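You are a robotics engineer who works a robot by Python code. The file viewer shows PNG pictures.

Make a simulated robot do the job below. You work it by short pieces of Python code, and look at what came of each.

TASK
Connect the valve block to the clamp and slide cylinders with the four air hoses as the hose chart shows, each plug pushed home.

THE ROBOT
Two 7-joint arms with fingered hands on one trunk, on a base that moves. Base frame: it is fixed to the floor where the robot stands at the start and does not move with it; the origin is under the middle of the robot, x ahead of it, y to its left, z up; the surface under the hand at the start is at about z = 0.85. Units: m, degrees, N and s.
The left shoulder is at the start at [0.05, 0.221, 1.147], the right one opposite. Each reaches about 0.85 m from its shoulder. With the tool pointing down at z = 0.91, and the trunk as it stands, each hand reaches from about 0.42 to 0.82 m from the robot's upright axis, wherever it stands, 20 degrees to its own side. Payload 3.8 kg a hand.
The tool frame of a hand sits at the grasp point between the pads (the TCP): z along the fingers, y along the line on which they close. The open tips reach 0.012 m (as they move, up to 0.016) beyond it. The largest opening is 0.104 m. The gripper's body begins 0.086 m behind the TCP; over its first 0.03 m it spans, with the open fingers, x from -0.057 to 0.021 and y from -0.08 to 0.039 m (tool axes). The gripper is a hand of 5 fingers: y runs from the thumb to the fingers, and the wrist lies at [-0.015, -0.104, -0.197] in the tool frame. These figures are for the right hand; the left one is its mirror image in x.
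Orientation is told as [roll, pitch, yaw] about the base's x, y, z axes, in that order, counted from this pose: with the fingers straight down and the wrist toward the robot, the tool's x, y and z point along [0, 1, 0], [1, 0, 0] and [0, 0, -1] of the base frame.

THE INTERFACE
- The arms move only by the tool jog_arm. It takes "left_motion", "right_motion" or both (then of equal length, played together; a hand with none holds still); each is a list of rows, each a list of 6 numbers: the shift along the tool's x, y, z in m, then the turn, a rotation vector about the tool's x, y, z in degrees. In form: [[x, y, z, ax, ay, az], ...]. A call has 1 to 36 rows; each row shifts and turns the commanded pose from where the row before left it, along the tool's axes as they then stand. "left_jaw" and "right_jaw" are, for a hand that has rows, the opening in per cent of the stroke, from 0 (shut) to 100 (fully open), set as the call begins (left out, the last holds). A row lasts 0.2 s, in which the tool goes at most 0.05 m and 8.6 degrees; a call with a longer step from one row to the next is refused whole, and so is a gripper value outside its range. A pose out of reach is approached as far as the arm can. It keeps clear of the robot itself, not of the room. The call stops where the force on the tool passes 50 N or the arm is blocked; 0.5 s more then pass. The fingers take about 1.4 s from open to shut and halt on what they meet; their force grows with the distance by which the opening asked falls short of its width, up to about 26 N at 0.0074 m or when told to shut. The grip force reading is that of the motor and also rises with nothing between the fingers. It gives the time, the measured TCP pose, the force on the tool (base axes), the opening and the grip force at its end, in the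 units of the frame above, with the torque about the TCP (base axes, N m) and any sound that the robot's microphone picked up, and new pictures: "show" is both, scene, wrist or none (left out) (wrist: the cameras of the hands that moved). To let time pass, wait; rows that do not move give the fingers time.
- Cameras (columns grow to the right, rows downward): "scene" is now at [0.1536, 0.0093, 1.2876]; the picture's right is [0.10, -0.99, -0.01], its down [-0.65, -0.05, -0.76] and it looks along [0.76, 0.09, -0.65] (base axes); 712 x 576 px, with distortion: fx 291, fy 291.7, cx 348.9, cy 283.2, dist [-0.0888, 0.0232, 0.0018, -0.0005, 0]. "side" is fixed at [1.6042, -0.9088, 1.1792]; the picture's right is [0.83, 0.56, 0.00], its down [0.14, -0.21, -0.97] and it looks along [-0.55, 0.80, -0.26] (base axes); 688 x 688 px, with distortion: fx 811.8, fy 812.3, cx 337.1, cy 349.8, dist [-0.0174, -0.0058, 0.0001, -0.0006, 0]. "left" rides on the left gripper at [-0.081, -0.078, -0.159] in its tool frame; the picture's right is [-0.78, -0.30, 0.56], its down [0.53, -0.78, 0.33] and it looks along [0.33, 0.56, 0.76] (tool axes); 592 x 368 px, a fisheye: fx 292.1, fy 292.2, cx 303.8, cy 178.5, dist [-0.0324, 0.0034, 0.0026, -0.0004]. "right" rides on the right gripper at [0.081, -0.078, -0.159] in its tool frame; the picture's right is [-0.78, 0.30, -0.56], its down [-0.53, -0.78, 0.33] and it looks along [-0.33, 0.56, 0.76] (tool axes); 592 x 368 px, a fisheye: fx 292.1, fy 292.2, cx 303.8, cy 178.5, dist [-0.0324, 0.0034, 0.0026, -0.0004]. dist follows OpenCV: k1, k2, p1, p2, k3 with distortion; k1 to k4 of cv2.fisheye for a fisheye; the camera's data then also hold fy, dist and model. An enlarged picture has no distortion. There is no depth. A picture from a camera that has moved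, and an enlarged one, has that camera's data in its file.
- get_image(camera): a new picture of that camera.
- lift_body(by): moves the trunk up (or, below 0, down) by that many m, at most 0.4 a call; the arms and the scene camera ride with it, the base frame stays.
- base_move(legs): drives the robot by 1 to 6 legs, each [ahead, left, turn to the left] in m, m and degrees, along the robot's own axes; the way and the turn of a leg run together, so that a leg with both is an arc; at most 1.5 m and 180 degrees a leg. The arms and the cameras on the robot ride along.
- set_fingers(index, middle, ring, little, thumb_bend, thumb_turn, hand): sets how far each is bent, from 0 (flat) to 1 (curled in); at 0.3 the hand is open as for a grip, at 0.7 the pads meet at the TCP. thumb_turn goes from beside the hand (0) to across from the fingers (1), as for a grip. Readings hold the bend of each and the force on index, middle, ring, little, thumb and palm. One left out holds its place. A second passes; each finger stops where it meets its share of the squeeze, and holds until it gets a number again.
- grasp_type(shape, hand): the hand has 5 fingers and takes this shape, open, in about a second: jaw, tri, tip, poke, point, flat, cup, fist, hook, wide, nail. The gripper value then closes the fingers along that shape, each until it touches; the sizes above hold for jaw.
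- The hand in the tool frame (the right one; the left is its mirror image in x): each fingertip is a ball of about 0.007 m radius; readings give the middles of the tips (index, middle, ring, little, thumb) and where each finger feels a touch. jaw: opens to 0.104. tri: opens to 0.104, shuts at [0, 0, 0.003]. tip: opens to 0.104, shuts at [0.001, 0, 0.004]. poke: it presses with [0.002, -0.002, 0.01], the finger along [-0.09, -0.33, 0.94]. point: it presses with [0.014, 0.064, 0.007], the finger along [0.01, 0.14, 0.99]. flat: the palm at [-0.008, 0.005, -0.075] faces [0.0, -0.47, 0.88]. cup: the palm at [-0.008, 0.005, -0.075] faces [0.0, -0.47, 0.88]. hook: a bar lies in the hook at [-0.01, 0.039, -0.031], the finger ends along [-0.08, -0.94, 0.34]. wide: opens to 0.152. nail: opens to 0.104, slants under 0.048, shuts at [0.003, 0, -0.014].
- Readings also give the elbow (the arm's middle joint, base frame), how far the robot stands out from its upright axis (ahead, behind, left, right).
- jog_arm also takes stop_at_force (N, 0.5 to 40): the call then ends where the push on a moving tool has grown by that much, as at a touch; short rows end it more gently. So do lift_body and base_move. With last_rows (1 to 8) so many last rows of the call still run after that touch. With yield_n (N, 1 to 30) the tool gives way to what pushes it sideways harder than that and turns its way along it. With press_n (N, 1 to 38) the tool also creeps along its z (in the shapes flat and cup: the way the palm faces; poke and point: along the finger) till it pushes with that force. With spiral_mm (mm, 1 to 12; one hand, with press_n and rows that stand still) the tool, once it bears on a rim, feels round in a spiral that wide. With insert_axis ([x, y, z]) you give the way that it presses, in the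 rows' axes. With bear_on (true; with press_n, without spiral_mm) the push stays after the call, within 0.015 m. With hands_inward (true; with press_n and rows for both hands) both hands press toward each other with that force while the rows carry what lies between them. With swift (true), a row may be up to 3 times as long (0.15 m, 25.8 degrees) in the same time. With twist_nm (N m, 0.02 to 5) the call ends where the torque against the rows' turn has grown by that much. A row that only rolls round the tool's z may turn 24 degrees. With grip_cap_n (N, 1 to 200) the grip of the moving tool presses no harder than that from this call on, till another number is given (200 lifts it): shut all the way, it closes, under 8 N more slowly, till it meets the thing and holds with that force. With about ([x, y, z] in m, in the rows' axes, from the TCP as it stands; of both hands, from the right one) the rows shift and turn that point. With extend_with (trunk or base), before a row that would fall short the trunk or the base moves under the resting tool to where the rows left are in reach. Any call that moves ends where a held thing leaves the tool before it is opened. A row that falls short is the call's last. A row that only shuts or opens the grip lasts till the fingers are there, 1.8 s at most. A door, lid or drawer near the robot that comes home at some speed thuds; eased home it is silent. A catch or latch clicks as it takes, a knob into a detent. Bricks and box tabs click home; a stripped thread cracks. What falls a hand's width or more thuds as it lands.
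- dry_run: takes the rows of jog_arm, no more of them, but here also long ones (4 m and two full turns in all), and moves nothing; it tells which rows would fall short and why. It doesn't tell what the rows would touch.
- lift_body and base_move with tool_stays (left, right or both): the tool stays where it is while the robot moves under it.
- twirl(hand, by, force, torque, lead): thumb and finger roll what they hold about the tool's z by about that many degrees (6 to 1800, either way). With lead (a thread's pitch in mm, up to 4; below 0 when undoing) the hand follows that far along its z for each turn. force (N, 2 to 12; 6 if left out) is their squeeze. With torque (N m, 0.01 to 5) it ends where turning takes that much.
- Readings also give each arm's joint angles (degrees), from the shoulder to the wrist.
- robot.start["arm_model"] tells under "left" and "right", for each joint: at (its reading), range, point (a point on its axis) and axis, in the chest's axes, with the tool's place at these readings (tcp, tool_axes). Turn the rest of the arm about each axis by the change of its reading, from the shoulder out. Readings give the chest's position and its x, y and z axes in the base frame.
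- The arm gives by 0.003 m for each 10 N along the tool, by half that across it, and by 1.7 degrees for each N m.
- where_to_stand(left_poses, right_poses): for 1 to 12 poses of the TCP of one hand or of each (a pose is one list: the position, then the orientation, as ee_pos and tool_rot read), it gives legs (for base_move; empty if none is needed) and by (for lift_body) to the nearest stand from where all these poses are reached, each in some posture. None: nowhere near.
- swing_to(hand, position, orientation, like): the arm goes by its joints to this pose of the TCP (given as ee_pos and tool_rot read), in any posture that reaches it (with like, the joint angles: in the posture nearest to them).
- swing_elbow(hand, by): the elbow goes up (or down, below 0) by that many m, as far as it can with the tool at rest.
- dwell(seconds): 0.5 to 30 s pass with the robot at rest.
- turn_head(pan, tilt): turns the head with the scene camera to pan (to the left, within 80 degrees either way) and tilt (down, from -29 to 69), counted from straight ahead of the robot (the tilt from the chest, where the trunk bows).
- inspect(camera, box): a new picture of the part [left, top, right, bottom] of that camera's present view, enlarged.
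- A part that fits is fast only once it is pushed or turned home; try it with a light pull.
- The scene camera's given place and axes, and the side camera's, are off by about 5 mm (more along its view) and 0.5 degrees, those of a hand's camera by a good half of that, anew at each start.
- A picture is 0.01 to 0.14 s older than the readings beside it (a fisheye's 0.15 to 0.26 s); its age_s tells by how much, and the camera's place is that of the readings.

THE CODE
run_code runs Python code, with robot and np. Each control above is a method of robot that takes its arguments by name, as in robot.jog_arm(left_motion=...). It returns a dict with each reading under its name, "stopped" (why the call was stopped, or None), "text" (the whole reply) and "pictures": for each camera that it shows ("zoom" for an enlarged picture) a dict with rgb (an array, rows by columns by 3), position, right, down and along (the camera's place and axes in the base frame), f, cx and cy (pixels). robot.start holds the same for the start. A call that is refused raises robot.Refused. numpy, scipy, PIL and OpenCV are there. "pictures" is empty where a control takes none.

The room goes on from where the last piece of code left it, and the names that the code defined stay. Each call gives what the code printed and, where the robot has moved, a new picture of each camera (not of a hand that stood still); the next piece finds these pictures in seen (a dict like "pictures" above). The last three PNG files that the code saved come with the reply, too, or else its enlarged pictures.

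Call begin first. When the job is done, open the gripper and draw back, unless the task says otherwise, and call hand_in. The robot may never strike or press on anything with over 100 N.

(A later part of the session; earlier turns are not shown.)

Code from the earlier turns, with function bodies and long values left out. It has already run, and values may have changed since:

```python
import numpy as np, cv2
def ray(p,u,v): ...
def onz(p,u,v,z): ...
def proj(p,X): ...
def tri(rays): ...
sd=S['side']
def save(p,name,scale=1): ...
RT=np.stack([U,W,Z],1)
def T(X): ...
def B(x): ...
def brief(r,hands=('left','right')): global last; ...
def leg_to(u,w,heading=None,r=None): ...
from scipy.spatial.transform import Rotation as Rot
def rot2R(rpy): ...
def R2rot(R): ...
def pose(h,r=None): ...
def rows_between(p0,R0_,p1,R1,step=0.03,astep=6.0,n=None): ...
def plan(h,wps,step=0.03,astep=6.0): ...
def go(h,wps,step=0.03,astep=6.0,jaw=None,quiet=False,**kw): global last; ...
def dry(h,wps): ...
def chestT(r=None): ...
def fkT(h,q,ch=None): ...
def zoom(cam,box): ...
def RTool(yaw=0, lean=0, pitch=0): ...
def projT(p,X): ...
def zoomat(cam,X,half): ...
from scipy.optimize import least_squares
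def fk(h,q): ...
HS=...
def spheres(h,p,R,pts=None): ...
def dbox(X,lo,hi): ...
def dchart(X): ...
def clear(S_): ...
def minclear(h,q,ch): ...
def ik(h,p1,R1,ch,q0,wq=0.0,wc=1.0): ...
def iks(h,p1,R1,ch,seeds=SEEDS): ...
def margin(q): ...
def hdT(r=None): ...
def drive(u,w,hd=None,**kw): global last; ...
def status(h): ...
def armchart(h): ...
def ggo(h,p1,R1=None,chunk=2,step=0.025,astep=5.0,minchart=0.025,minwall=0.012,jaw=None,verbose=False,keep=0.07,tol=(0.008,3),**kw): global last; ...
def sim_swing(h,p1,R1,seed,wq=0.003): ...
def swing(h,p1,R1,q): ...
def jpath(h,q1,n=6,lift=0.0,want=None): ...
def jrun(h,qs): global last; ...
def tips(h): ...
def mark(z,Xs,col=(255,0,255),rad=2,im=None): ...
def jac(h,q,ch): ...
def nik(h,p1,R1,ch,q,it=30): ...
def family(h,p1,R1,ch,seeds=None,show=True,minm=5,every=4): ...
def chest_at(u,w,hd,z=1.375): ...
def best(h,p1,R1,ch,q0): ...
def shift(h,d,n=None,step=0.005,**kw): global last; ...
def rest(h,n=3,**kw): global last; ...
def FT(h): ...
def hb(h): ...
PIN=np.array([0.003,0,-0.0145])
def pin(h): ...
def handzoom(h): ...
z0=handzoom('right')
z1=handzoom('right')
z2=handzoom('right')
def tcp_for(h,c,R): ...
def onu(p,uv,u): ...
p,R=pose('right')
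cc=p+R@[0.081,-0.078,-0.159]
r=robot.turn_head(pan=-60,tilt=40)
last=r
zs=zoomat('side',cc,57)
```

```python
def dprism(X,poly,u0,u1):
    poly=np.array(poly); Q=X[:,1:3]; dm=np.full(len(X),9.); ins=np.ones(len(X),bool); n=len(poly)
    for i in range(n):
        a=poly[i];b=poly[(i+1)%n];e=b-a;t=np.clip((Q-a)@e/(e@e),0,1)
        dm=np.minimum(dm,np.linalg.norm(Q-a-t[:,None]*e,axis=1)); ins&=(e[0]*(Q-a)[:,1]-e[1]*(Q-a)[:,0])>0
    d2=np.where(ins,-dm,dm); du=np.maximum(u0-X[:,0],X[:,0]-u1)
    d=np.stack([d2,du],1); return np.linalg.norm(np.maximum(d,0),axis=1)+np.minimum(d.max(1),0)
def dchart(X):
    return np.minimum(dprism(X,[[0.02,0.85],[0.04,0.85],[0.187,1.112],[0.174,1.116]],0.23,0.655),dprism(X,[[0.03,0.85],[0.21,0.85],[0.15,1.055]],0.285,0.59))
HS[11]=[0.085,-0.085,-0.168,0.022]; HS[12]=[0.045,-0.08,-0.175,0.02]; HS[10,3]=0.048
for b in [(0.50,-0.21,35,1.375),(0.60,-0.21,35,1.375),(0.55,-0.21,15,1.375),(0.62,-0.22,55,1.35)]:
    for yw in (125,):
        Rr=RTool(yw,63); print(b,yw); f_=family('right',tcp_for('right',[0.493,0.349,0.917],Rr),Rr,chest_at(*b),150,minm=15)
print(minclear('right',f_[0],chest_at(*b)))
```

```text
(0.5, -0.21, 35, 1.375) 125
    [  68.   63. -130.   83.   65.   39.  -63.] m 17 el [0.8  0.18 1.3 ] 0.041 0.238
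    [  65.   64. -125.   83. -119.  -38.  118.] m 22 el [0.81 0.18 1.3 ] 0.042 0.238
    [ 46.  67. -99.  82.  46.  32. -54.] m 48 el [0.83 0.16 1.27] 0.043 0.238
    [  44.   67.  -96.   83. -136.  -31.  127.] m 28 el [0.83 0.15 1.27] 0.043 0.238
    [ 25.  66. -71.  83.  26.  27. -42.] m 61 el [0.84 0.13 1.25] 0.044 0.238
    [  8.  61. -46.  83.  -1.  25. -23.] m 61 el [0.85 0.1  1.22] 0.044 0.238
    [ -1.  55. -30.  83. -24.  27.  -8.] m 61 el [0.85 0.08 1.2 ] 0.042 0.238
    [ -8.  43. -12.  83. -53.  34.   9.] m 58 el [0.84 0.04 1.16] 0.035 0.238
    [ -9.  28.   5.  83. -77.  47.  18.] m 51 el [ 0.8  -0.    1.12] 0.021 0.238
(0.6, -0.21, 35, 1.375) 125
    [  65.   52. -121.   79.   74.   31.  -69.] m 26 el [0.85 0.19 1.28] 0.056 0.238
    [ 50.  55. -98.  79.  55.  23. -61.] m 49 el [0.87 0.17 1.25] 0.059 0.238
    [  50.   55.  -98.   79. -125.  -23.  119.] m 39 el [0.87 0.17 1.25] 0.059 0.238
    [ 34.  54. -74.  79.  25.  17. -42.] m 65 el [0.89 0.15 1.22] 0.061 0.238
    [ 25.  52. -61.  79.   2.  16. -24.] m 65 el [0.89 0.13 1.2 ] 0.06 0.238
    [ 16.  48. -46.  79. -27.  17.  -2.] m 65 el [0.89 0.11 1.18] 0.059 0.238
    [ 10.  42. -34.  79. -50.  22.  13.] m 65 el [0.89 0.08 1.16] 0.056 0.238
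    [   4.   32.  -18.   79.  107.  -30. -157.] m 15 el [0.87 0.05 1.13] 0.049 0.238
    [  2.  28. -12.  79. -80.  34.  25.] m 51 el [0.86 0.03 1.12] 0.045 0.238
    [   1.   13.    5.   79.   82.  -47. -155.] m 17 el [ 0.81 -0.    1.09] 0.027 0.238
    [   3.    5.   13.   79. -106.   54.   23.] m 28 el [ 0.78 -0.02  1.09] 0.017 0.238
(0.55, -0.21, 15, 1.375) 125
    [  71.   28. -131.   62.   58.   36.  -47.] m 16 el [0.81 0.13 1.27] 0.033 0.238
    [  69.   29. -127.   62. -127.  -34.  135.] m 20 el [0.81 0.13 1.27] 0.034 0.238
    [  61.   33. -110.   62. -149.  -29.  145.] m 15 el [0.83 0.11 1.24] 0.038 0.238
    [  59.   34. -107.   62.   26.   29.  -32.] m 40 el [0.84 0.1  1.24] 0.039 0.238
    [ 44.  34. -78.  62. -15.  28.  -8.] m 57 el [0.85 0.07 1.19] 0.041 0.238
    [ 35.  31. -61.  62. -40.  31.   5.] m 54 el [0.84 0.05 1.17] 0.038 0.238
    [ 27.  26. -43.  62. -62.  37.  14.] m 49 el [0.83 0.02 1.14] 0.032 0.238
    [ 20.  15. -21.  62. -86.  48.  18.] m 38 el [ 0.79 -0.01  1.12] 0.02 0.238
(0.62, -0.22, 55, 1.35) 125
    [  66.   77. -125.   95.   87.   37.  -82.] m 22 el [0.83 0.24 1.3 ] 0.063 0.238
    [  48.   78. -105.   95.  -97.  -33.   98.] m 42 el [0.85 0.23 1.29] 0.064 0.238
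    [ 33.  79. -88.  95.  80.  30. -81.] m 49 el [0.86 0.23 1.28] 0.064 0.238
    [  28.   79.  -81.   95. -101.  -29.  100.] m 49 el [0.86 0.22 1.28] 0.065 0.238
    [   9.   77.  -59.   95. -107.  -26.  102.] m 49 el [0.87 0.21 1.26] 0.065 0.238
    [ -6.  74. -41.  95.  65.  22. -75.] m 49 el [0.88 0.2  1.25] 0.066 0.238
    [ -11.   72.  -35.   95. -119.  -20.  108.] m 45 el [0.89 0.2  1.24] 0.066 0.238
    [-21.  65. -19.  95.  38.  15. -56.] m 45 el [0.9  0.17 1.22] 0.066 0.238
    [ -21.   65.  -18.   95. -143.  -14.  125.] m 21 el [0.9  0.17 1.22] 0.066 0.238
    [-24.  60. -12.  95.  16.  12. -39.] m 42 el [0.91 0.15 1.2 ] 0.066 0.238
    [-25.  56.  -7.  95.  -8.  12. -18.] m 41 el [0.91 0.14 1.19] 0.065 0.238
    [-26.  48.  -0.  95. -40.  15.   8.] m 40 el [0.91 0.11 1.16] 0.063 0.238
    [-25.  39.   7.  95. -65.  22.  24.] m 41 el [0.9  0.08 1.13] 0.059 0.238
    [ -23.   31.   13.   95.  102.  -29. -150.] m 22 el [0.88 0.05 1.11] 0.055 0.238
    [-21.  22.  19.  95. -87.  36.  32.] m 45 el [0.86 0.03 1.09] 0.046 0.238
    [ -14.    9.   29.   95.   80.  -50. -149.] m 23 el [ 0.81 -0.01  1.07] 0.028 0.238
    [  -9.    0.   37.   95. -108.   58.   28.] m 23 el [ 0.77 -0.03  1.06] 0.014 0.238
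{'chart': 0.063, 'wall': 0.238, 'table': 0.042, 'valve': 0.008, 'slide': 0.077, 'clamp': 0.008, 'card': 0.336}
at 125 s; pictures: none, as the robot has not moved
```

```python
Rr=RTool(10,-27)
r=ggo('right',tcp_for('right',[0.15,0.44,0.98],Rr),Rr,step=0.02); hb('right')
r=robot.lift_body(by=0.08); brief(r,('right',)); print(status('right')); hb('right')
r=drive(0.50,-0.23); print(status('right')); hb('right')
z1=handzoom('right')
```

```text
t 128.7 stopped None
  right T [0.1482 0.439  0.968 ] rot [26.9, -0.2, 56.8] F [-0.9, 0.2, -0.6] op 0.0067 gf 4.5 q [-15.8, 134.4, -71.7, 113.6, 129.9, 33.7, 64.4] elbT [0.2654 0.2193 1.4372]
  base T [ 0.3274 -0.2346] 133.5 chest [ 0.3464 -0.234   1.2658] trunk [-0.338, 0.118]
  err 0.0030 m 0.3 deg swings 0 worst {'chart': 0.115, 'wall': 0.091, 'table': 0.057, 'valve': 0.256, 'slide': 0.421, 'clamp': 0.434, 'card': 0.885}
t 128.7 None [0.1482 0.439  0.968 ] F [-0.8 -0.5 -0.6] op 0.0067 gf 4.5 ff [5.1, 0.0, 0.1, 0.0, 4.8, 0.0] tips [0.0043, 0.0087, -0.0147] [0.003, -0.0139, -0.0149] touch [[0.0033, 0.004, -0.0134], None, None, None, [0.0016, -0.008, -0.013]]
t 130.2 stopped None
  right T [0.146  0.4415 1.044 ] rot [26.9, -0.1, 56.8] F [0.7, 0.6, -0.4] op 0.0067 gf 4.6 q [-3.2, 130.1, -74.8, 112.5, 136.9, 25.6, 48.6] elbT [0.3216 0.2317 1.5145]
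  base T [ 0.3274 -0.2346] 133.5 chest [ 0.3548 -0.233   1.3483] trunk [-0.418, 0.038]
{'chart': 0.15, 'wall': 0.116, 'table': 0.205, 'valve': 0.311, 'slide': 0.461, 'clamp': 0.478, 'card': 0.887}
t 130.2 None [0.146  0.4415 1.044 ] F [ 0.1  0.9 -0.4] op 0.0067 gf 4.6 ff [5.0, 0.0, 0.0, 0.1, 4.8, 0.0] tips [0.0043, 0.0087, -0.0147] [0.003, -0.0139, -0.0149] touch [[0.0032, 0.0046, -0.0126], None, None, None, [0.0026, -0.0077, -0.0129]]
t 132.2 stopped None
  left T [-0.0087 -0.4371  1.2637] rot [0.0, 0.0, 133.3] F [1.1, -0.1, -0.2] op 0.0379 gf 0.0 q [59.3, 49.3, -32.0, 111.3, 53.9, -99.8, 37.2] elbT [ 0.2771 -0.6502  1.2686]
  right T [0.321  0.4436 1.0451] rot [26.9, -0.2, 56.8] F [-0.1, 0.6, 0.2] op 0.0067 gf 4.6 q [-3.2, 130.4, -74.8, 112.7, 137.0, 25.6, 48.7] elbT [0.4952 0.2332 1.5167]
  base T [ 0.5004 -0.2296] 133.4 chest [ 0.5314 -0.2289  1.3476] trunk [-0.418, 0.039]
{'chart': 0.152, 'wall': 0.114, 'table': 0.206, 'valve': 0.208, 'slide': 0.325, 'clamp': 0.352, 'card': 0.717}
t 132.2 None [0.321  0.4436 1.0451] F [-0.5  0.4  0.2] op 0.0067 gf 4.6 ff [5.2, 0.0, 0.0, 0.0, 4.9, 0.1] tips [0.0043, 0.0087, -0.0147] [0.003, -0.0139, -0.0149] touch [[0.0031, 0.0048, -0.013], None, None, None, [0.0023, -0.0084, -0.0126]]
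at 132 s; pictures: scene, right, left, side, 171_zoom.png
```

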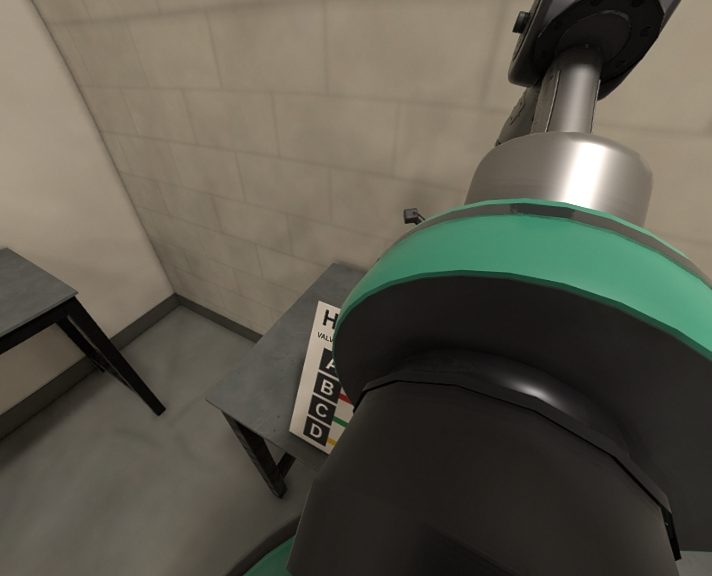

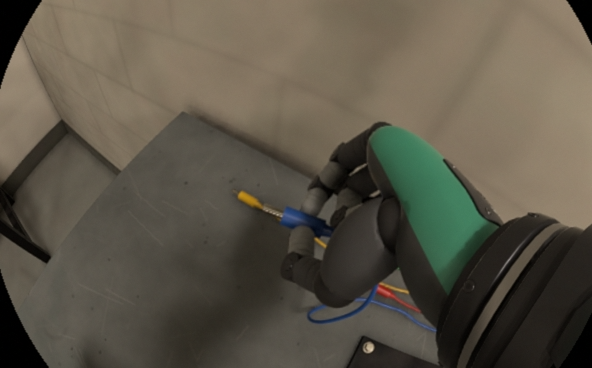

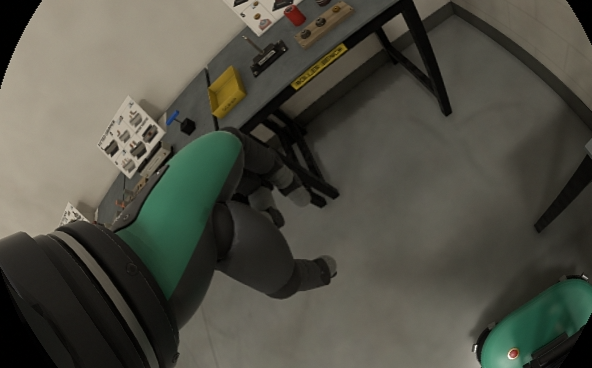

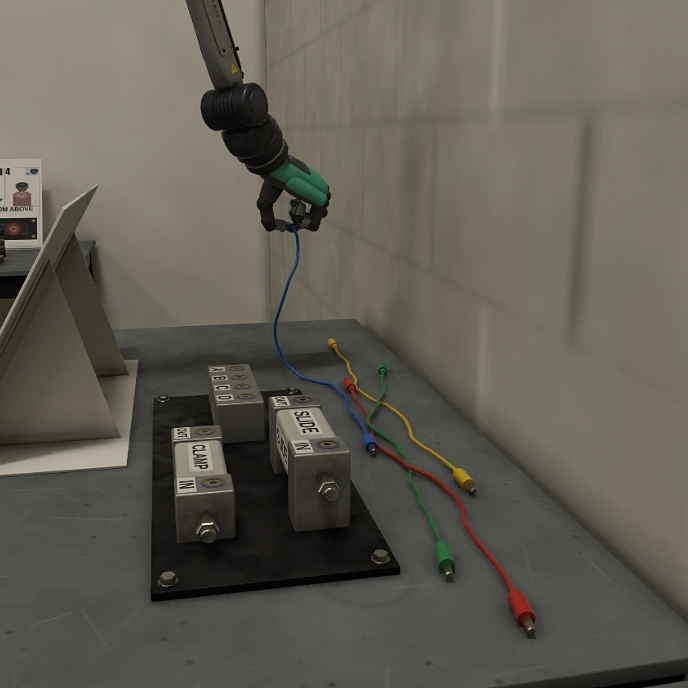

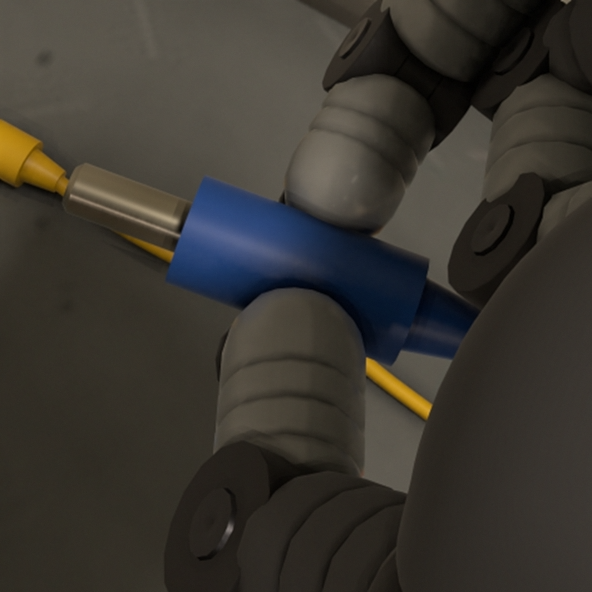

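```python
def simseq(h,seq,q=None):
    q=np.array(last[h+'_joint angles'],float) if q is None else q
    for b,c,Rr in seq:
        ch=chest_at(*b); q,e,_=ik(h,tcp_for(h,c,Rr),Rr,ch,q,wq=0.004); m=minclear(h,q,ch)
        print(b,q.round(0),'e%.1f'%e,'m%d'%margin(q),fkT(h,q,ch)[2][3].round(2),m['chart'],m['wall'])
b0=(0.50,-0.23,87,1.348); b1=(0.55,-0.23,68,1.348); b2=(0.62,-0.22,50,1.348)
seq=[(b0,[0.34,0.43,1.05],RTool(30,-15)),(b0,[0.36,0.42,1.05],RTool(50,0)),(b1,[0.36,0.42,1.05],RTool(50,0)),(b1,[0.38,0.41,1.05],RTool(70,15)),(b1,[0.40,0.40,1.05],RTool(90,30)),(b2,[0.40,0.40,1.05],RTool(90,30)),(b2,[0.44,0.38,1.03],RTool(110,47)),(b2,[0.49,0.35,1.0],RTool(127,63)),(b2,[0.49,0.35,0.917],RTool(127,63))]
simseq('right',seq)
```

```text
(0.5, -0.23, 87, 1.348) [ 14. 129. -84. 110. 117.  13.  37.] e0.0 m18 [0.55 0.23 1.51] 0.162 0.114
(0.5, -0.23, 87, 1.348) [ 17. 131. -85. 112. 111.   9.  17.] e0.0 m15 [0.56 0.23 1.51] 0.125 0.124
(0.55, -0.23, 68, 1.348) [  7. 103. -37. 102.  68. -27.  46.] e0.0 m42 [0.71 0.25 1.4 ] 0.125 0.124
(0.55, -0.23, 68, 1.348) [  6. 109. -41. 108.  56. -21.  37.] e0.0 m36 [0.71 0.25 1.43] 0.083 0.142
(0.55, -0.23, 68, 1.348) [ 24. 111. -61. 115.  25. -15.  39.] e0.0 m29 [0.74 0.24 1.43] 0.05 0.169
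(0.62, -0.22, 50, 1.348) [ 47.  63. -56.  96.  49. -44. -12.] e0.0 m48 [0.82 0.23 1.25] 0.05 0.169
(0.62, -0.22, 50, 1.348) [ 37.  76. -60. 105.  36. -19. -19.] e0.0 m38 [0.88 0.21 1.28] 0.052 0.213
(0.62, -0.22, 50, 1.348) [ 22.  84. -62. 106.  67.  15. -70.] e0.0 m38 [0.91 0.2  1.3 ] 0.056 0.235
(0.62, -0.22, 50, 1.348) [ 22.  72. -68.  91.  58.  21. -67.] e0.0 m52 [0.88 0.2  1.25] 0.07 0.235
at 132 s; pictures: none, as the robot has not moved
```

```python
def sw(h,c,Rr,n=2,wq=0.004,seed=None,minchart=0.03):
    # short joint swings along a straight pinch path
    p,R=pose(h); c0=pin(h); c=np.array(c,float); rv=Rot.from_matrix(Rr@R.T).as_rotvec(); ch=chestT()
    q=np.array(last[h+'_joint angles'],float); qs=[]
    for t in np.linspace(0,1,n+1)[1:]:
        Rt=Rot.from_rotvec(rv*t).as_matrix()@R
        qn,e,_=ik(h,tcp_for(h,c0+(c-c0)*t,Rt),Rt,ch,q if (seed is None or t<1) else np.array(seed,float),wq=wq)
        ms=[minclear(h,q+(qn-q)*s,ch) for s in (0.25,0.5,0.75,1)]; m={k:min(a[k] for a in ms) for k in ms[0]}
        dev=max(np.linalg.norm(fkT(h,q+(qn-q)*s,ch)[0]-(fkT(h,q,ch)[0]*(1-s)+fkT(h,qn,ch)[0]*s)) for s in (0.25,0.5,0.75))
        if e>1.5 or m['chart']<minchart or min(m.values())<0.015 or dev>0.04:
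            print('plan bad',qn.round(0),e,m,dev); raise RuntimeError('plan')
        qs.append(qn); q=qn
    jrun(h,qs)
def stay(h,u,w,hd,n=3):
    global last
    x,y,_=last['robot x, y, heading']; a=T([x,y,0])[:2]; h0=hdT()
    for t in np.linspace(0,1,n+1)[1:]:
        tg=a+(np.array([u,w])-a)*t; leg=leg_to(*tg); turn=float(h0+(hd-h0)*t-hdT())
        c,s=np.cos(np.radians(turn/2)),np.sin(np.radians(turn/2))
        leg=[c*leg[0]+s*leg[1],-s*leg[0]+c*leg[1],turn]
        r=robot.base_move(legs=[[float(a_) for a_ in leg]],tool_stays=h); last=r; st=status(h)
        print('  ',r['stopped'],T(r['robot x, y, heading'][:2]+[0])[:2],round(hdT(),1),pin(h),r[h+'_joint angles'],st['chart'],round(armchart(h),3))
        if r['stopped'] or st['chart']<0.025: raise RuntimeError('stay guard')
sw('right',[0.36,0.42,1.06],RTool(50,0),n=2); hb('right')
stay('right',0.55,-0.23,68,n=3)
sw('right',[0.42,0.40,1.06],RTool(90,30),n=2); hb('right')
z1=handzoom('right')
```

```text
t 134.4 None [10.4, 131.2, -81.8, 112.7, 124.6, 16.2, 30.2] dq 4 0.161 0.114
  t 135.4 None [16.6, 133.0, -83.0, 113.8, 115.3, 7.7, 13.2] dq 4 0.13 0.126
t 135.4 stopped None
  right T [0.3583 0.4206 1.0461] rot [-0.4, 0.1, 96.5] F [-0.3, 0.0, 0.4] op 0.0067 gf 4.4 q [16.6, 133.0, -83.0, 113.8, 115.3, 7.7, 13.2] elbT [0.5605 0.2248 1.5213]
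  base T [ 0.4999 -0.2296] 133.4 chest [ 0.5266 -0.2313  1.3476] trunk [-0.418, 0.039]
t 135.4 None [0.3583 0.4206 1.0461] F [-0.2 -0.2  0.4] op 0.0067 gf 4.4 ff [5.0, 0.0, 0.0, 0.0, 4.7, 0.0] tips [0.0043, 0.0087, -0.0147] [0.003, -0.0139, -0.0149] touch [[0.0025, 0.0038, -0.0132], None, None, None, [0.0021, -0.008, -0.0128]]
   None [ 0.5151 -0.23  ] 80.5 [0.3562 0.418  1.0594] [-0.9, 131.2, -63.1, 111.5, 124.5, 8.0, 11.1] 0.131 0.188
   None [ 0.5346 -0.2281] 74.4 [0.3558 0.4183 1.0583] [-18.3, 133.3, -43.7, 107.9, 131.1, 8.0, 11.3] 0.129 0.184
   None [ 0.546  -0.2295] 68.0 [0.3557 0.4179 1.0584] [-31.6, 137.1, -27.4, 102.2, 133.9, 5.4, 13.0] 0.129 0.183
  t 142.4 None [-24.5, 135.1, -34.1, 110.0, 140.5, 13.9, -22.7] dq 3 0.084 0.143
  t 143.7 None [-6.5, 126.5, -46.2, 116.2, 139.4, 15.5, -59.6] dq 2 0.056 0.168
t 143.7 stopped None
  right T [0.4187 0.411  1.0504] rot [-30.0, 0.0, 136.6] F [1.1, -0.9, -0.1] op 0.0067 gf 4.2 q [-6.5, 126.5, -46.2, 116.2, 139.4, 15.5, -59.6] elbT [0.6821 0.2179 1.4991]
  base T [ 0.546  -0.2294] 114.7 chest [ 0.576  -0.241   1.3466] trunk [-0.417, 0.039]
t 143.7 None [0.4187 0.411  1.0504] F [ 1.4  0.1 -0.1] op 0.0067 gf 4.2 ff [4.8, 0.0, 0.1, 0.0, 4.7, 0.1] tips [0.0043, 0.0087, -0.0147] [0.003, -0.0139, -0.0149] touch [[0.0026, 0.0043, -0.0134], None, None, None, [0.0022, -0.0075, -0.0131]]
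at 144 s; pictures: scene, right, left, side, 180_zoom.png
```

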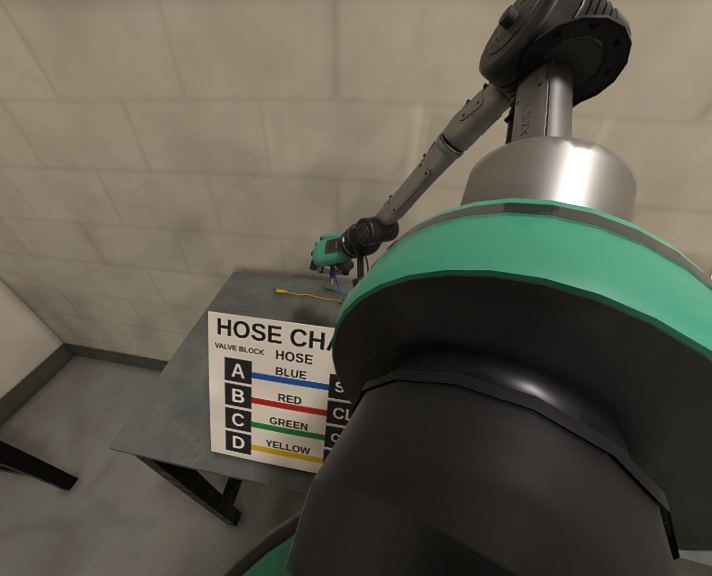

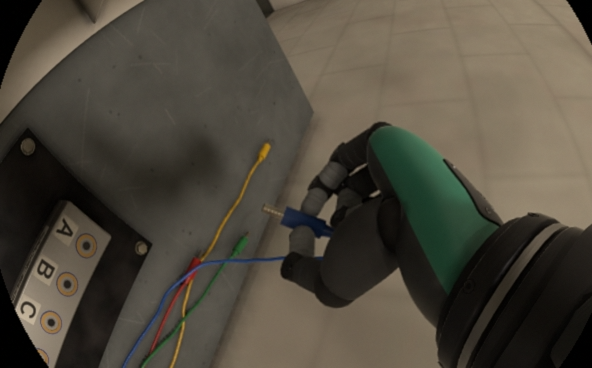

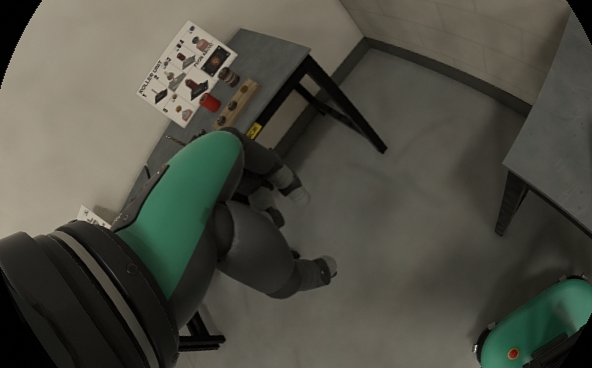

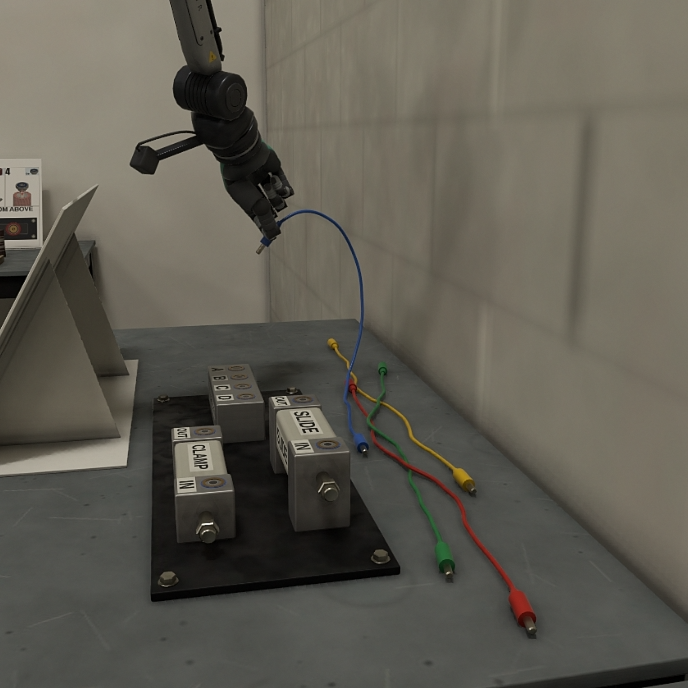

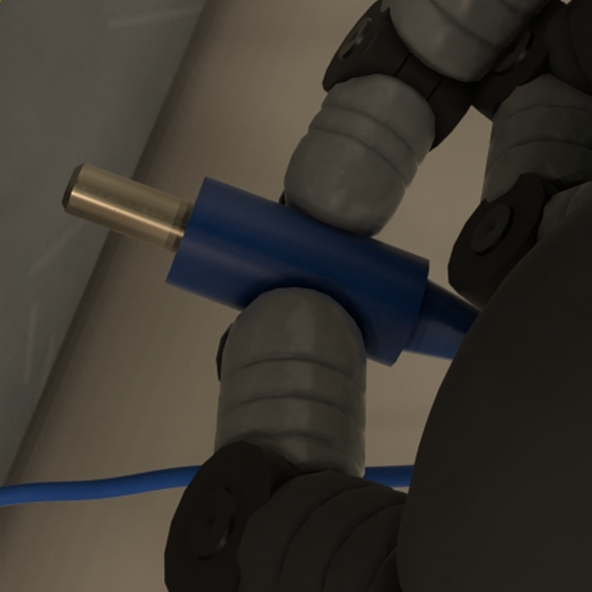

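```python
sw('right',[0.46,0.41,1.06],RTool(100,35),n=1)
stay('right',0.62,-0.22,50,n=4)
sw('right',[0.49,0.36,1.01],RTool(127,63),n=3); hb('right')
z1=handzoom('right'); zs=zoomat('side',pin('right'),57)
```

```text
t 148.2 None [10.0, 123.2, -63.6, 114.8, 99.2, 15.4, -39.6] dq 0 0.066 0.169
t 148.2 stopped None
  right T [0.4579 0.4195 1.0491] rot [-34.9, -0.1, 146.6] F [-0.4, 0.0, 0.0] op 0.0067 gf 4.5 q [10.0, 123.2, -63.6, 114.8, 99.2, 15.4, -39.6] elbT [0.7279 0.2144 1.488 ]
  base T [ 0.546  -0.2294] 114.7 chest [ 0.5759 -0.2416  1.3459] trunk [-0.417, 0.039]
   None [ 0.5666 -0.2274] 63.6 [0.4594 0.411  1.0613] [0.8, 118.8, -47.6, 112.4, 113.3, 10.2, -53.0] 0.069 0.151
   None [ 0.5826 -0.2252] 59.0 [0.4588 0.4113 1.0609] [-17.6, 119.5, -27.0, 109.4, 123.1, 9.7, -59.1] 0.069 0.153
   None [ 0.6046 -0.2224] 54.3 [0.4559 0.41   1.0609] [-34.3, 125.3, -9.6, 105.6, 128.1, 10.2, -58.8] 0.068 0.154
   stopped in leg 1: the robot was blocked (the scanner: something stands in the base's way); the commanded pose is now the measured one [ 0.6108 -0.2223] 52.1 [0.4569 0.4094 1.0601] [-41.1, 129.1, -2.3, 103.2, 129.2, 10.4, -57.3] 0.067 0.154
Traceback (most recent call last):
  File "code45", line 3, in <module>
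    stay('right',0.62,-0.22,50,n=4)
    ~~~~^^^^^^^^^^^^^^^^^^^^^^^^^^^
  File "code44", line 24, in stay
    if r['stopped'] or st['chart']<0.025: raise RuntimeError('stay guard')
                                          ^^^^^^^^^^^^^^^^^^^^^^^^^^^^^^^^
RuntimeError: stay guard
at 156 s; pictures: scene, right, left, side
```

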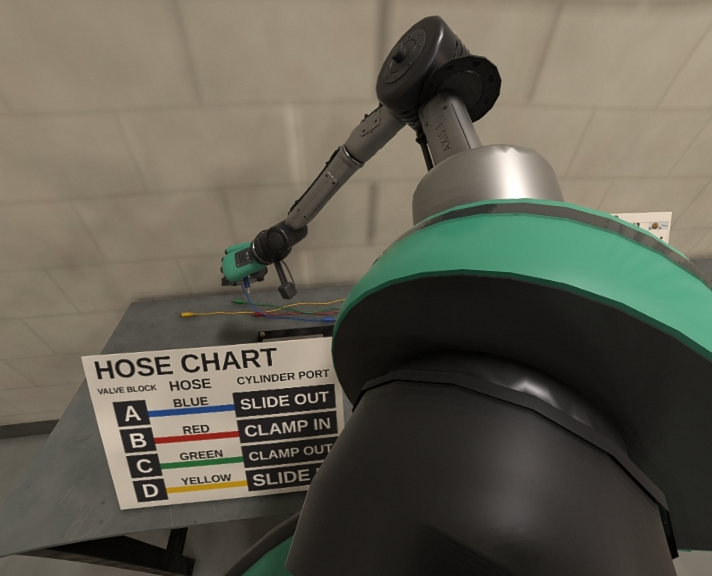

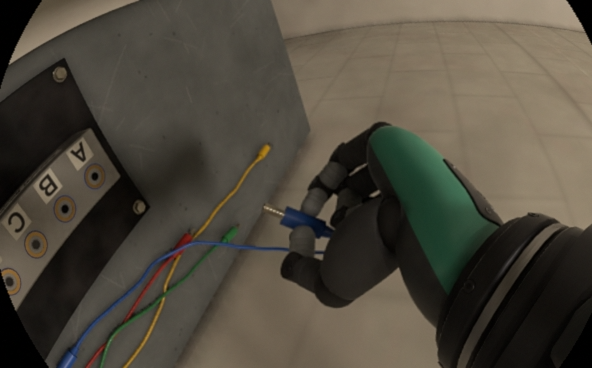

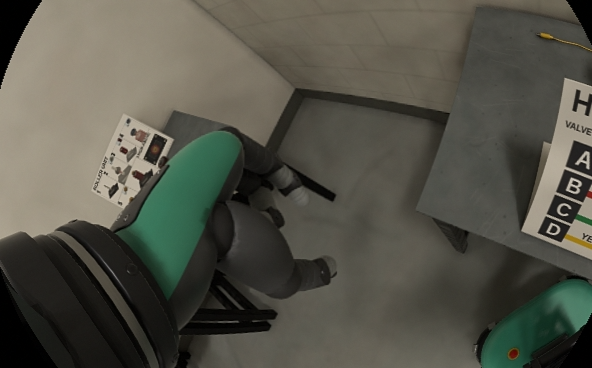

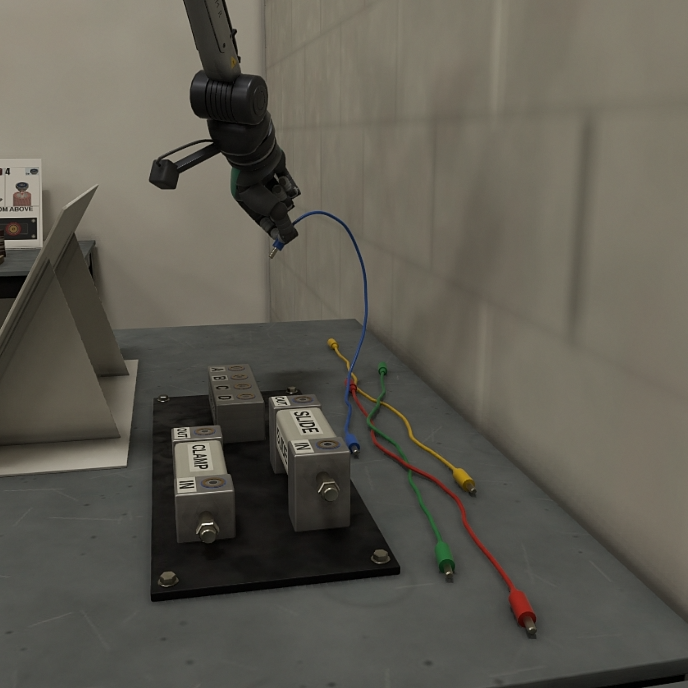

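```python
sw('right',[0.49,0.36,1.01],RTool(127,63),n=3); hb('right')
z1=handzoom('right'); zs=zoomat('side',pin('right'),57); zc=zoomat('scene',pin('right'),60)
```

```text
t 156.7 None [-42.1, 123.4, -5.0, 107.3, 119.6, 21.1, -65.5] dq 2 0.059 0.196
  t 157.8 None [-43.6, 107.6, -1.2, 108.0, 102.8, 20.9, -75.1] dq 2 0.077 0.211
  t 158.9 None [-49.0, 101.0, 0.7, 106.6, 82.2, 27.8, -73.3] dq 3 0.065 0.225
t 158.9 stopped None
  right T [0.4821 0.3716 1.0065] rot [-63.1, -0.1, 173.5] F [-1.4, 0.3, 0.5] op 0.0066 gf 4.3 q [-49.0, 101.0, 0.7, 106.6, 82.2, 27.8, -73.3] elbT [0.8666 0.2223 1.3578]
  base T [ 0.6108 -0.2223] 98.7 chest [ 0.6345 -0.2384  1.3457] trunk [-0.417, 0.039]
t 158.9 None [0.4821 0.3716 1.0065] F [-1.2 -0.7  0.5] op 0.0066 gf 4.3 ff [5.0, 0.1, 0.0, 0.0, 4.8, 0.0] tips [0.0031, 0.0095, -0.0139] [0.003, -0.0134, -0.0152] touch [[0.0023, 0.0045, -0.0124], None, None, None, [0.0034, -0.0086, -0.0142]]
at 159 s; pictures: scene, right, side, 191_zoom.png, 193_zoom.png, 195_zoom.png
```

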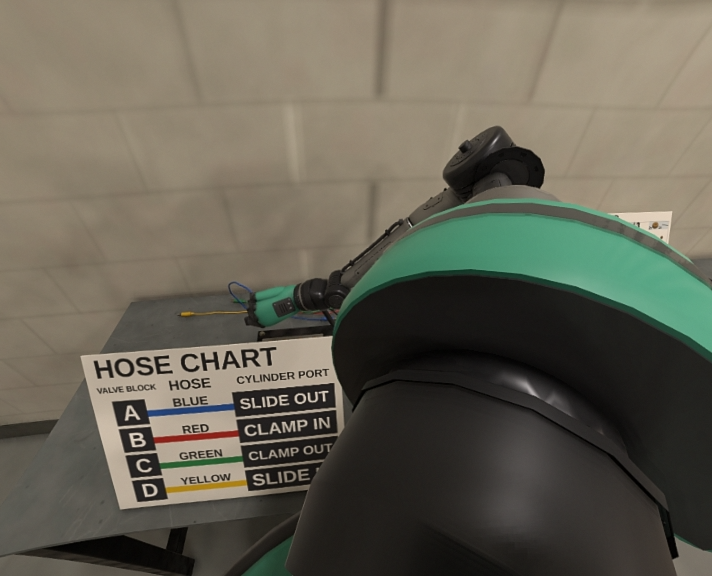

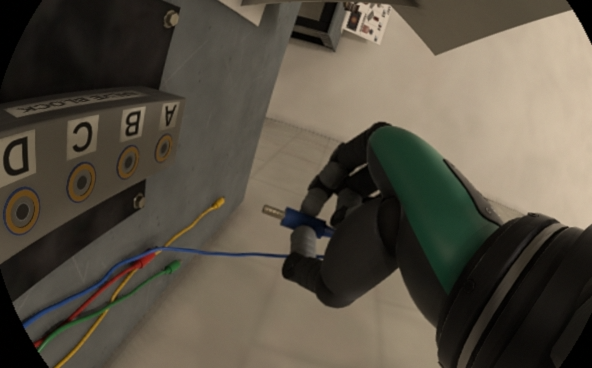

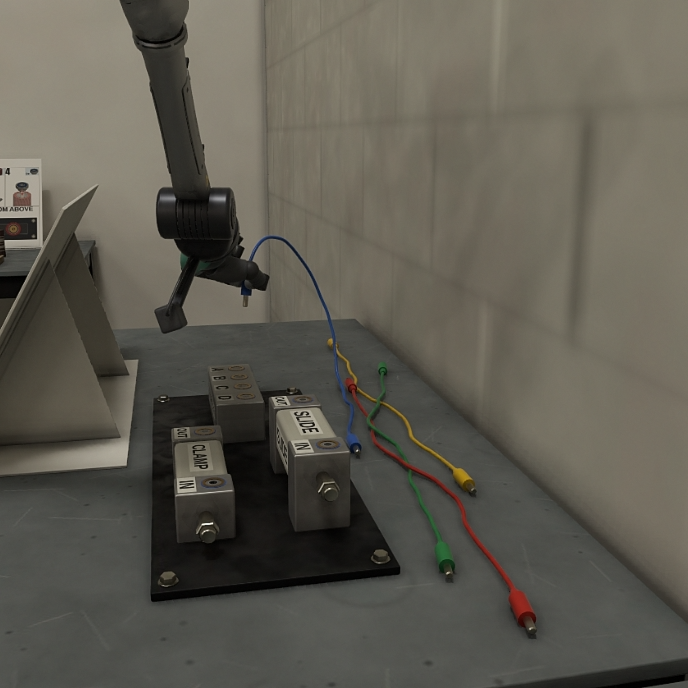

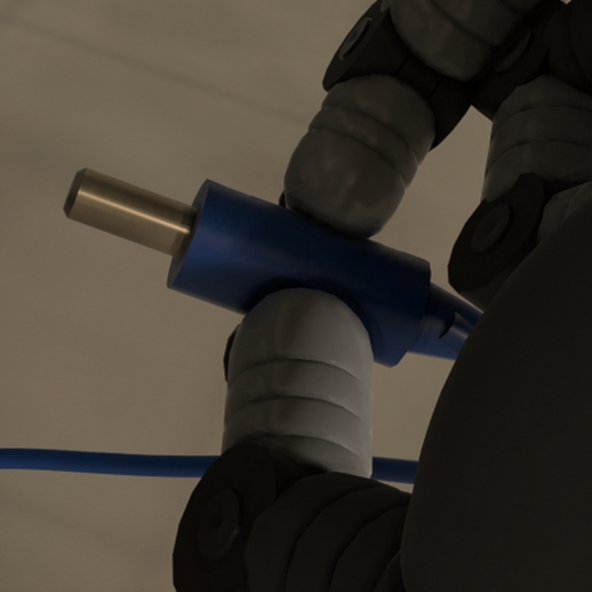

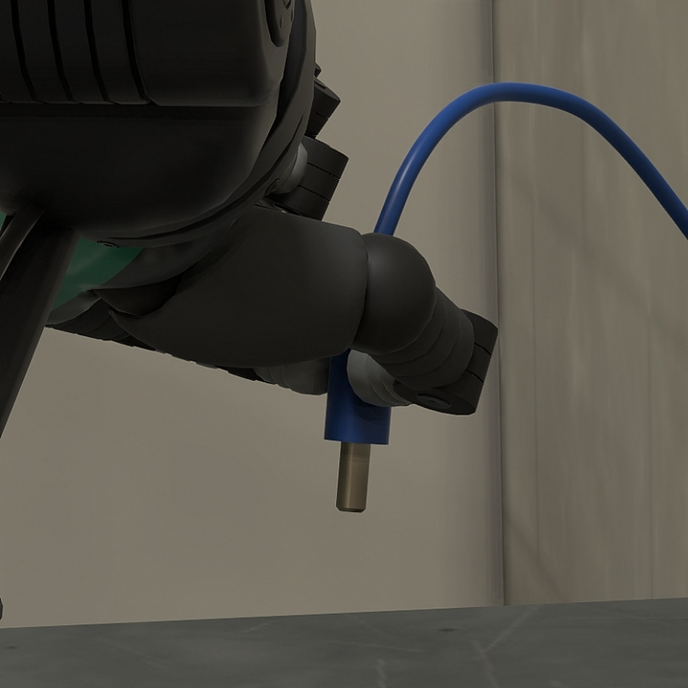

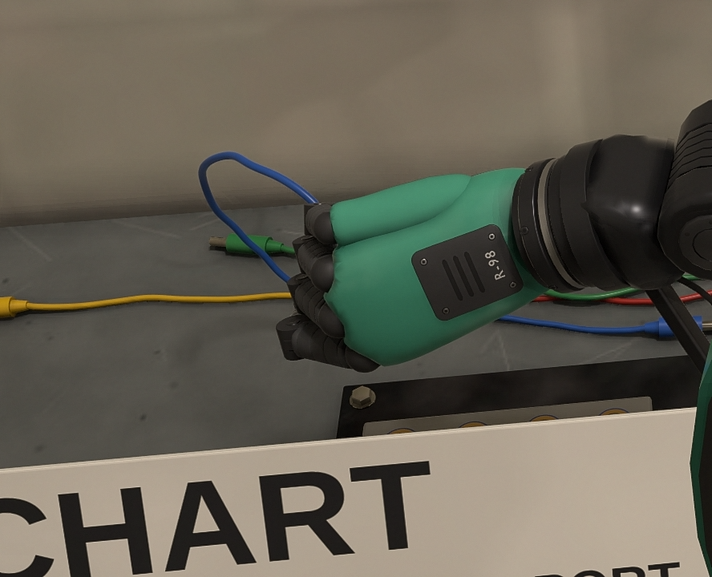

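```python
from scipy.ndimage import map_coordinates, gaussian_filter
def camT(z): return T(z['position']), np.array([z['right'],z['down'],z['along']])@RT
def pj(z,X):
    o,M=camT(z); c=(np.atleast_2d(X)-o)@M.T
    return np.stack([z['f']*c[:,0]/c[:,2]+z['cx'],z['f']*c[:,1]/c[:,2]+z['cy']],1)
def rayT(z,u,v):
    o,d=ray(z,u,v); return T(o),d@RT
RB,RS,LS,LB=0.0065,0.003,0.0135,0.028
def plug_pts(z,F,s,dims=None,front=True):
    rb,rs,ls=dims or (RB,RS,LS)
    o,_=camT(z); v=o-F; v/=np.linalg.norm(v); a=np.cross(s,v); a/=np.linalg.norm(a); b=np.cross(a,s)  # b toward camera
    P_=[];N_=[]
    for sg in (1,-1):
        for t in np.linspace(0.003,ls-0.0015,8): P_.append(F+s*t+sg*a*rs); N_.append(sg*a)
        for t in np.linspace(0.001,0.0065,6): P_.append(F-s*t+sg*a*rb); N_.append(sg*a)
    # near half of the front rim, away from the stem
    for th in np.radians([-70,-60,-50,-40,-32,32,40,50,60,70]):
        P_.append(F+rb*(np.cos(th)*b+np.sin(th)*a)); N_.append(s)
    sg=-1 if s@v>0 else 1
    for th in np.radians([-40,-20,0,20,40]):
        P_.append(F+s*ls+(rs-0.0007)*(sg*np.cos(th)*b+np.sin(th)*a)); N_.append(s)
    if s@v>0.06:
        for th in np.radians([-70,-60,-50,-40,40,50,60,70]):
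            P_.append(F+rb*(-np.cos(th)*b+np.sin(th)*a)); N_.append(s)
    P_=np.array(P_); uv=pj(z,P_); n=pj(z,P_+np.array(N_)*1e-4)-uv
    return uv,n/np.linalg.norm(n,axis=1,keepdims=True)
def find_edges(z,uv,n,k):
    im=z.setdefault('_g',gaussian_filter(z['rgb'].astype(float),(0.8,0.8,0)))
    t=np.arange(-k,k+0.01,0.25); out=[];wt=[]
    for p_,n_ in zip(uv,n):
        xy=p_+t[:,None]*n_
        pr=np.stack([map_coordinates(im[...,c],[xy[:,1],xy[:,0]],order=1,mode='nearest') for c in range(3)],1)
        g=np.linalg.norm(np.gradient(pr,axis=0),axis=1)*4; i=np.argmax(g*np.exp(-0.5*(t/(k*0.9))**2))
        out.append(xy[i]); wt.append(min(1,g[i]/6))
    return np.array(out),np.array(wt)
def draw_plug(z,F,s,im=None,col=(255,0,255)):
    im=z['rgb'].copy() if im is None else im
    a=np.cross(s,[0.3,0.5,0.1]); a/=np.linalg.norm(a); b=np.cross(s,a); th=np.linspace(0,2*np.pi,24,endpoint=False)[:,None]
    for c,r_ in ((F,RB),(F-s*LB,RB),(F+s*LS,RS-0.0007)):
        for u,v in pj(z,c+r_*(np.cos(th)*a+np.sin(th)*b)): cv2.circle(im,(int(round(u)),int(round(v))),1,col,-1)
    return im
def fit_plug(zs_,Fs,s,ks=(8,5,3,2.5),fitdims=False):
    # one direction, a free position (across the view) per picture; the first picture sets depth
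    Fs=[np.array(F,float) for F in Fs]; s=np.array(s,float); s/=np.linalg.norm(s); dims=(RB,RS,LS)
    for k in ks:
        E=[]
        for z,F in zip(zs_,Fs):
            uv,n=plug_pts(z,F,s,dims); sc_=z['f']/np.linalg.norm(camT(z)[0]-F)/9500
            e,w_=find_edges(z,uv,n,max(2,k*sc_)); E.append((e,w_,n))
        a=np.cross(s,[0.3,0.5,0.1]); a/=np.linalg.norm(a); b=np.cross(s,a)
        def unpack(x):
            s2=s+a*x[0]+b*x[1]; s2/=np.linalg.norm(s2)
            F2=[F+camT(z)[1][:2].T@x[5+2*i:7+2*i] for i,(z,F) in enumerate(zip(zs_,Fs))]
            return s2,F2,tuple(np.array(dims)+x[2:5])
        def f(x):
            s2,F2,d2=unpack(x); out=[x[2:5]*(10 if fitdims else 1e4)]
            for z,F,(e,w_,n) in zip(zs_,F2,E):
                uv,_=plug_pts(z,F,s2,d2); m=min(len(uv),len(e)); r_=np.zeros(len(e)); r_[:m]=((uv[:m]-e[:m])*n[:m]).sum(1)*w_[:m]; out.append(r_)
            return np.concatenate(out)
        x=least_squares(f,np.zeros(5+2*len(zs_)),loss='soft_l1',f_scale=0.7,x_scale=[0.01,0.01]+[1e-4]*(3+2*len(zs_))).x
        s,Fs,dims=unpack(x); res=f(x)
    return s,Fs,dims,float(np.sqrt(np.mean(res**2)))
def at_depth(z,uv,X):
    o,d=rayT(z,*uv); return o+d*((np.array(X)-o)@d)
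c=pin('right')
F1=at_depth(z1,(187,235),c); F2=at_depth(zs,(357,440),c)
s,Fs,dims,res=fit_plug([z1,zs],[F1,F2],[0.05,-0.08,-1],fitdims=True); print(s,Fs,dims,res)
s1,Fs1,dims1,res=fit_plug([z1],[Fs[0]],s,ks=(3,2.5),fitdims=True); print(s1,Fs1,dims1,res)
RB,RS,LS=dims1
save(draw_plug(z1,Fs[0],s)[120:400,30:480],'a.png',2.5); save(draw_plug(zs,Fs[1],s)[300:540,240:480],'b.png',2.5)
```

```text
[ 0.1458 -0.0981 -0.9844] [array([0.4917, 0.3595, 0.9931]), array([0.4945, 0.3614, 0.9912])] (np.float64(0.006242816484097913), np.float64(0.0028822034533234455), np.float64(0.012858519399089663)) 0.7100766901779236
[-0.0452  0.0079 -0.9989] [array([0.4917, 0.3595, 0.9939])] (np.float64(0.006217468921268909), np.float64(0.0029069047977721215), np.float64(0.014247960466079063)) 0.4168352569180795
at 159 s; pictures: a.png, b.png
```

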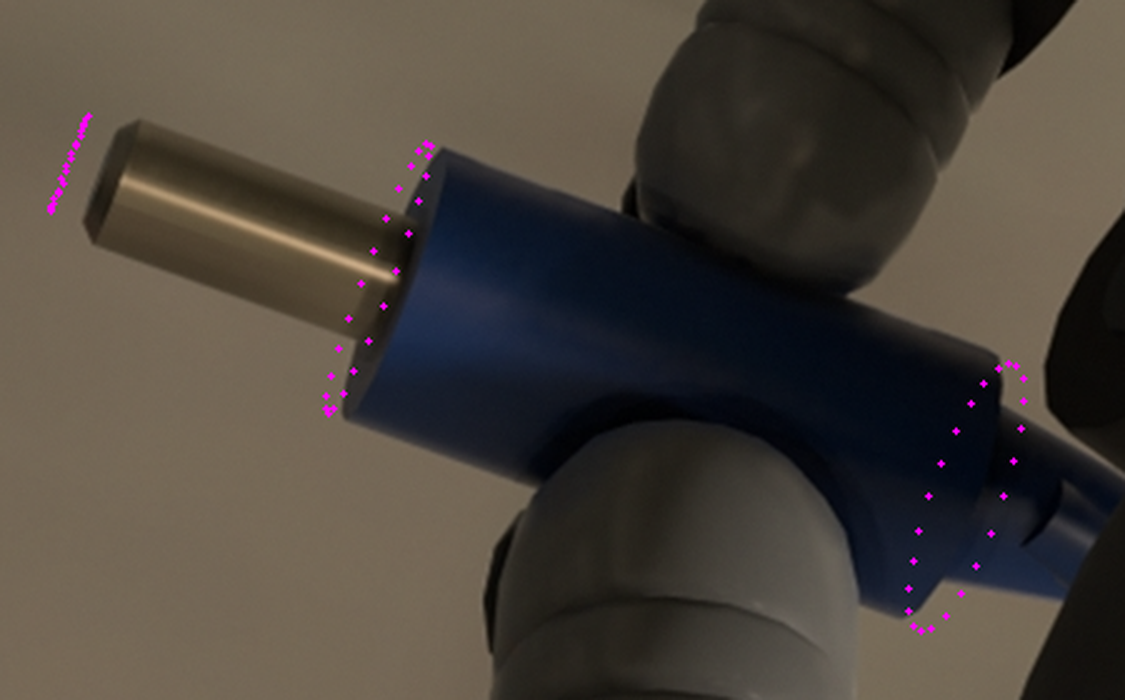

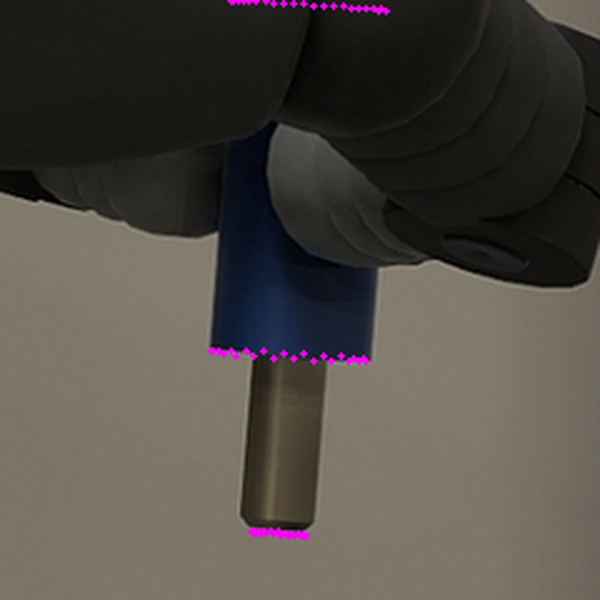

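```python
def find_edges(z,uv,n,k):
    if '_l' not in z: z['_l']=gaussian_filter(40*np.log(z['rgb'].astype(float)+6),(0.8,0.8,0))
    im=z['_l']; t=np.arange(-k,k+0.01,0.25); out=[];wt=[]
    for p_,n_ in zip(uv,n):
        xy=p_+t[:,None]*n_
        pr=np.stack([map_coordinates(im[...,c],[xy[:,1],xy[:,0]],order=1,mode='nearest') for c in range(3)],1)
        g=np.linalg.norm(np.gradient(pr,axis=0),axis=1)*4; i=np.argmax(g*np.exp(-0.5*(t/(k*0.9))**2))
        out.append(xy[i]); wt.append(min(1,g[i]/4))
    return np.array(out),np.array(wt)
RB,RS,LS,LB=0.0062,0.0029,0.0130,0.027
F1=at_depth(z1,(188,233),c+[0.003,-0.002,0]); F2=at_depth(zs,(356.5,442),c)
s,Fs,dims,res=fit_plug([z1,zs],[F1,F2],[0.18,-0.10,-1],ks=(3,2.5,2),fitdims=True); print(s,Fs,dims,res)
s1,Fs1,dims1,res=fit_plug([z1],[Fs[0]],s,ks=(2.5,2),fitdims=True); print(s1,Fs1,dims1,res)
RB,RS,LS=dims1
save(draw_plug(z1,Fs1[0],s1)[120:400,30:480],'a.png',2.5); save(draw_plug(zs,Fs[1],s)[300:540,240:480],'b.png',2.5)
p,R=pose('right'); print('s tool',R.T@s, R.T@s1,'F tool',R.T@(Fs1[0]-p))
```

```text
[ 0.1651 -0.1046 -0.9807] [array([0.4948, 0.3579, 0.9941]), array([0.4945, 0.3614, 0.9913])] (np.float64(0.006117446362058106), np.float64(0.0028251672484204786), np.float64(0.013234655692673498)) 0.47616400573308976
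[ 0.161  -0.1003 -0.9818] [array([0.4948, 0.3579, 0.9941])] (np.float64(0.006093813014788417), np.float64(0.002811588370429865), np.float64(0.01322000340993193)) 0.2971411861848705
s tool [ 0.9572 -0.0709  0.2806] [ 0.9555 -0.0702  0.2864] F tool [ 0.0195 -0.002  -0.0109]
at 159 s; pictures: a.png, b.png
```

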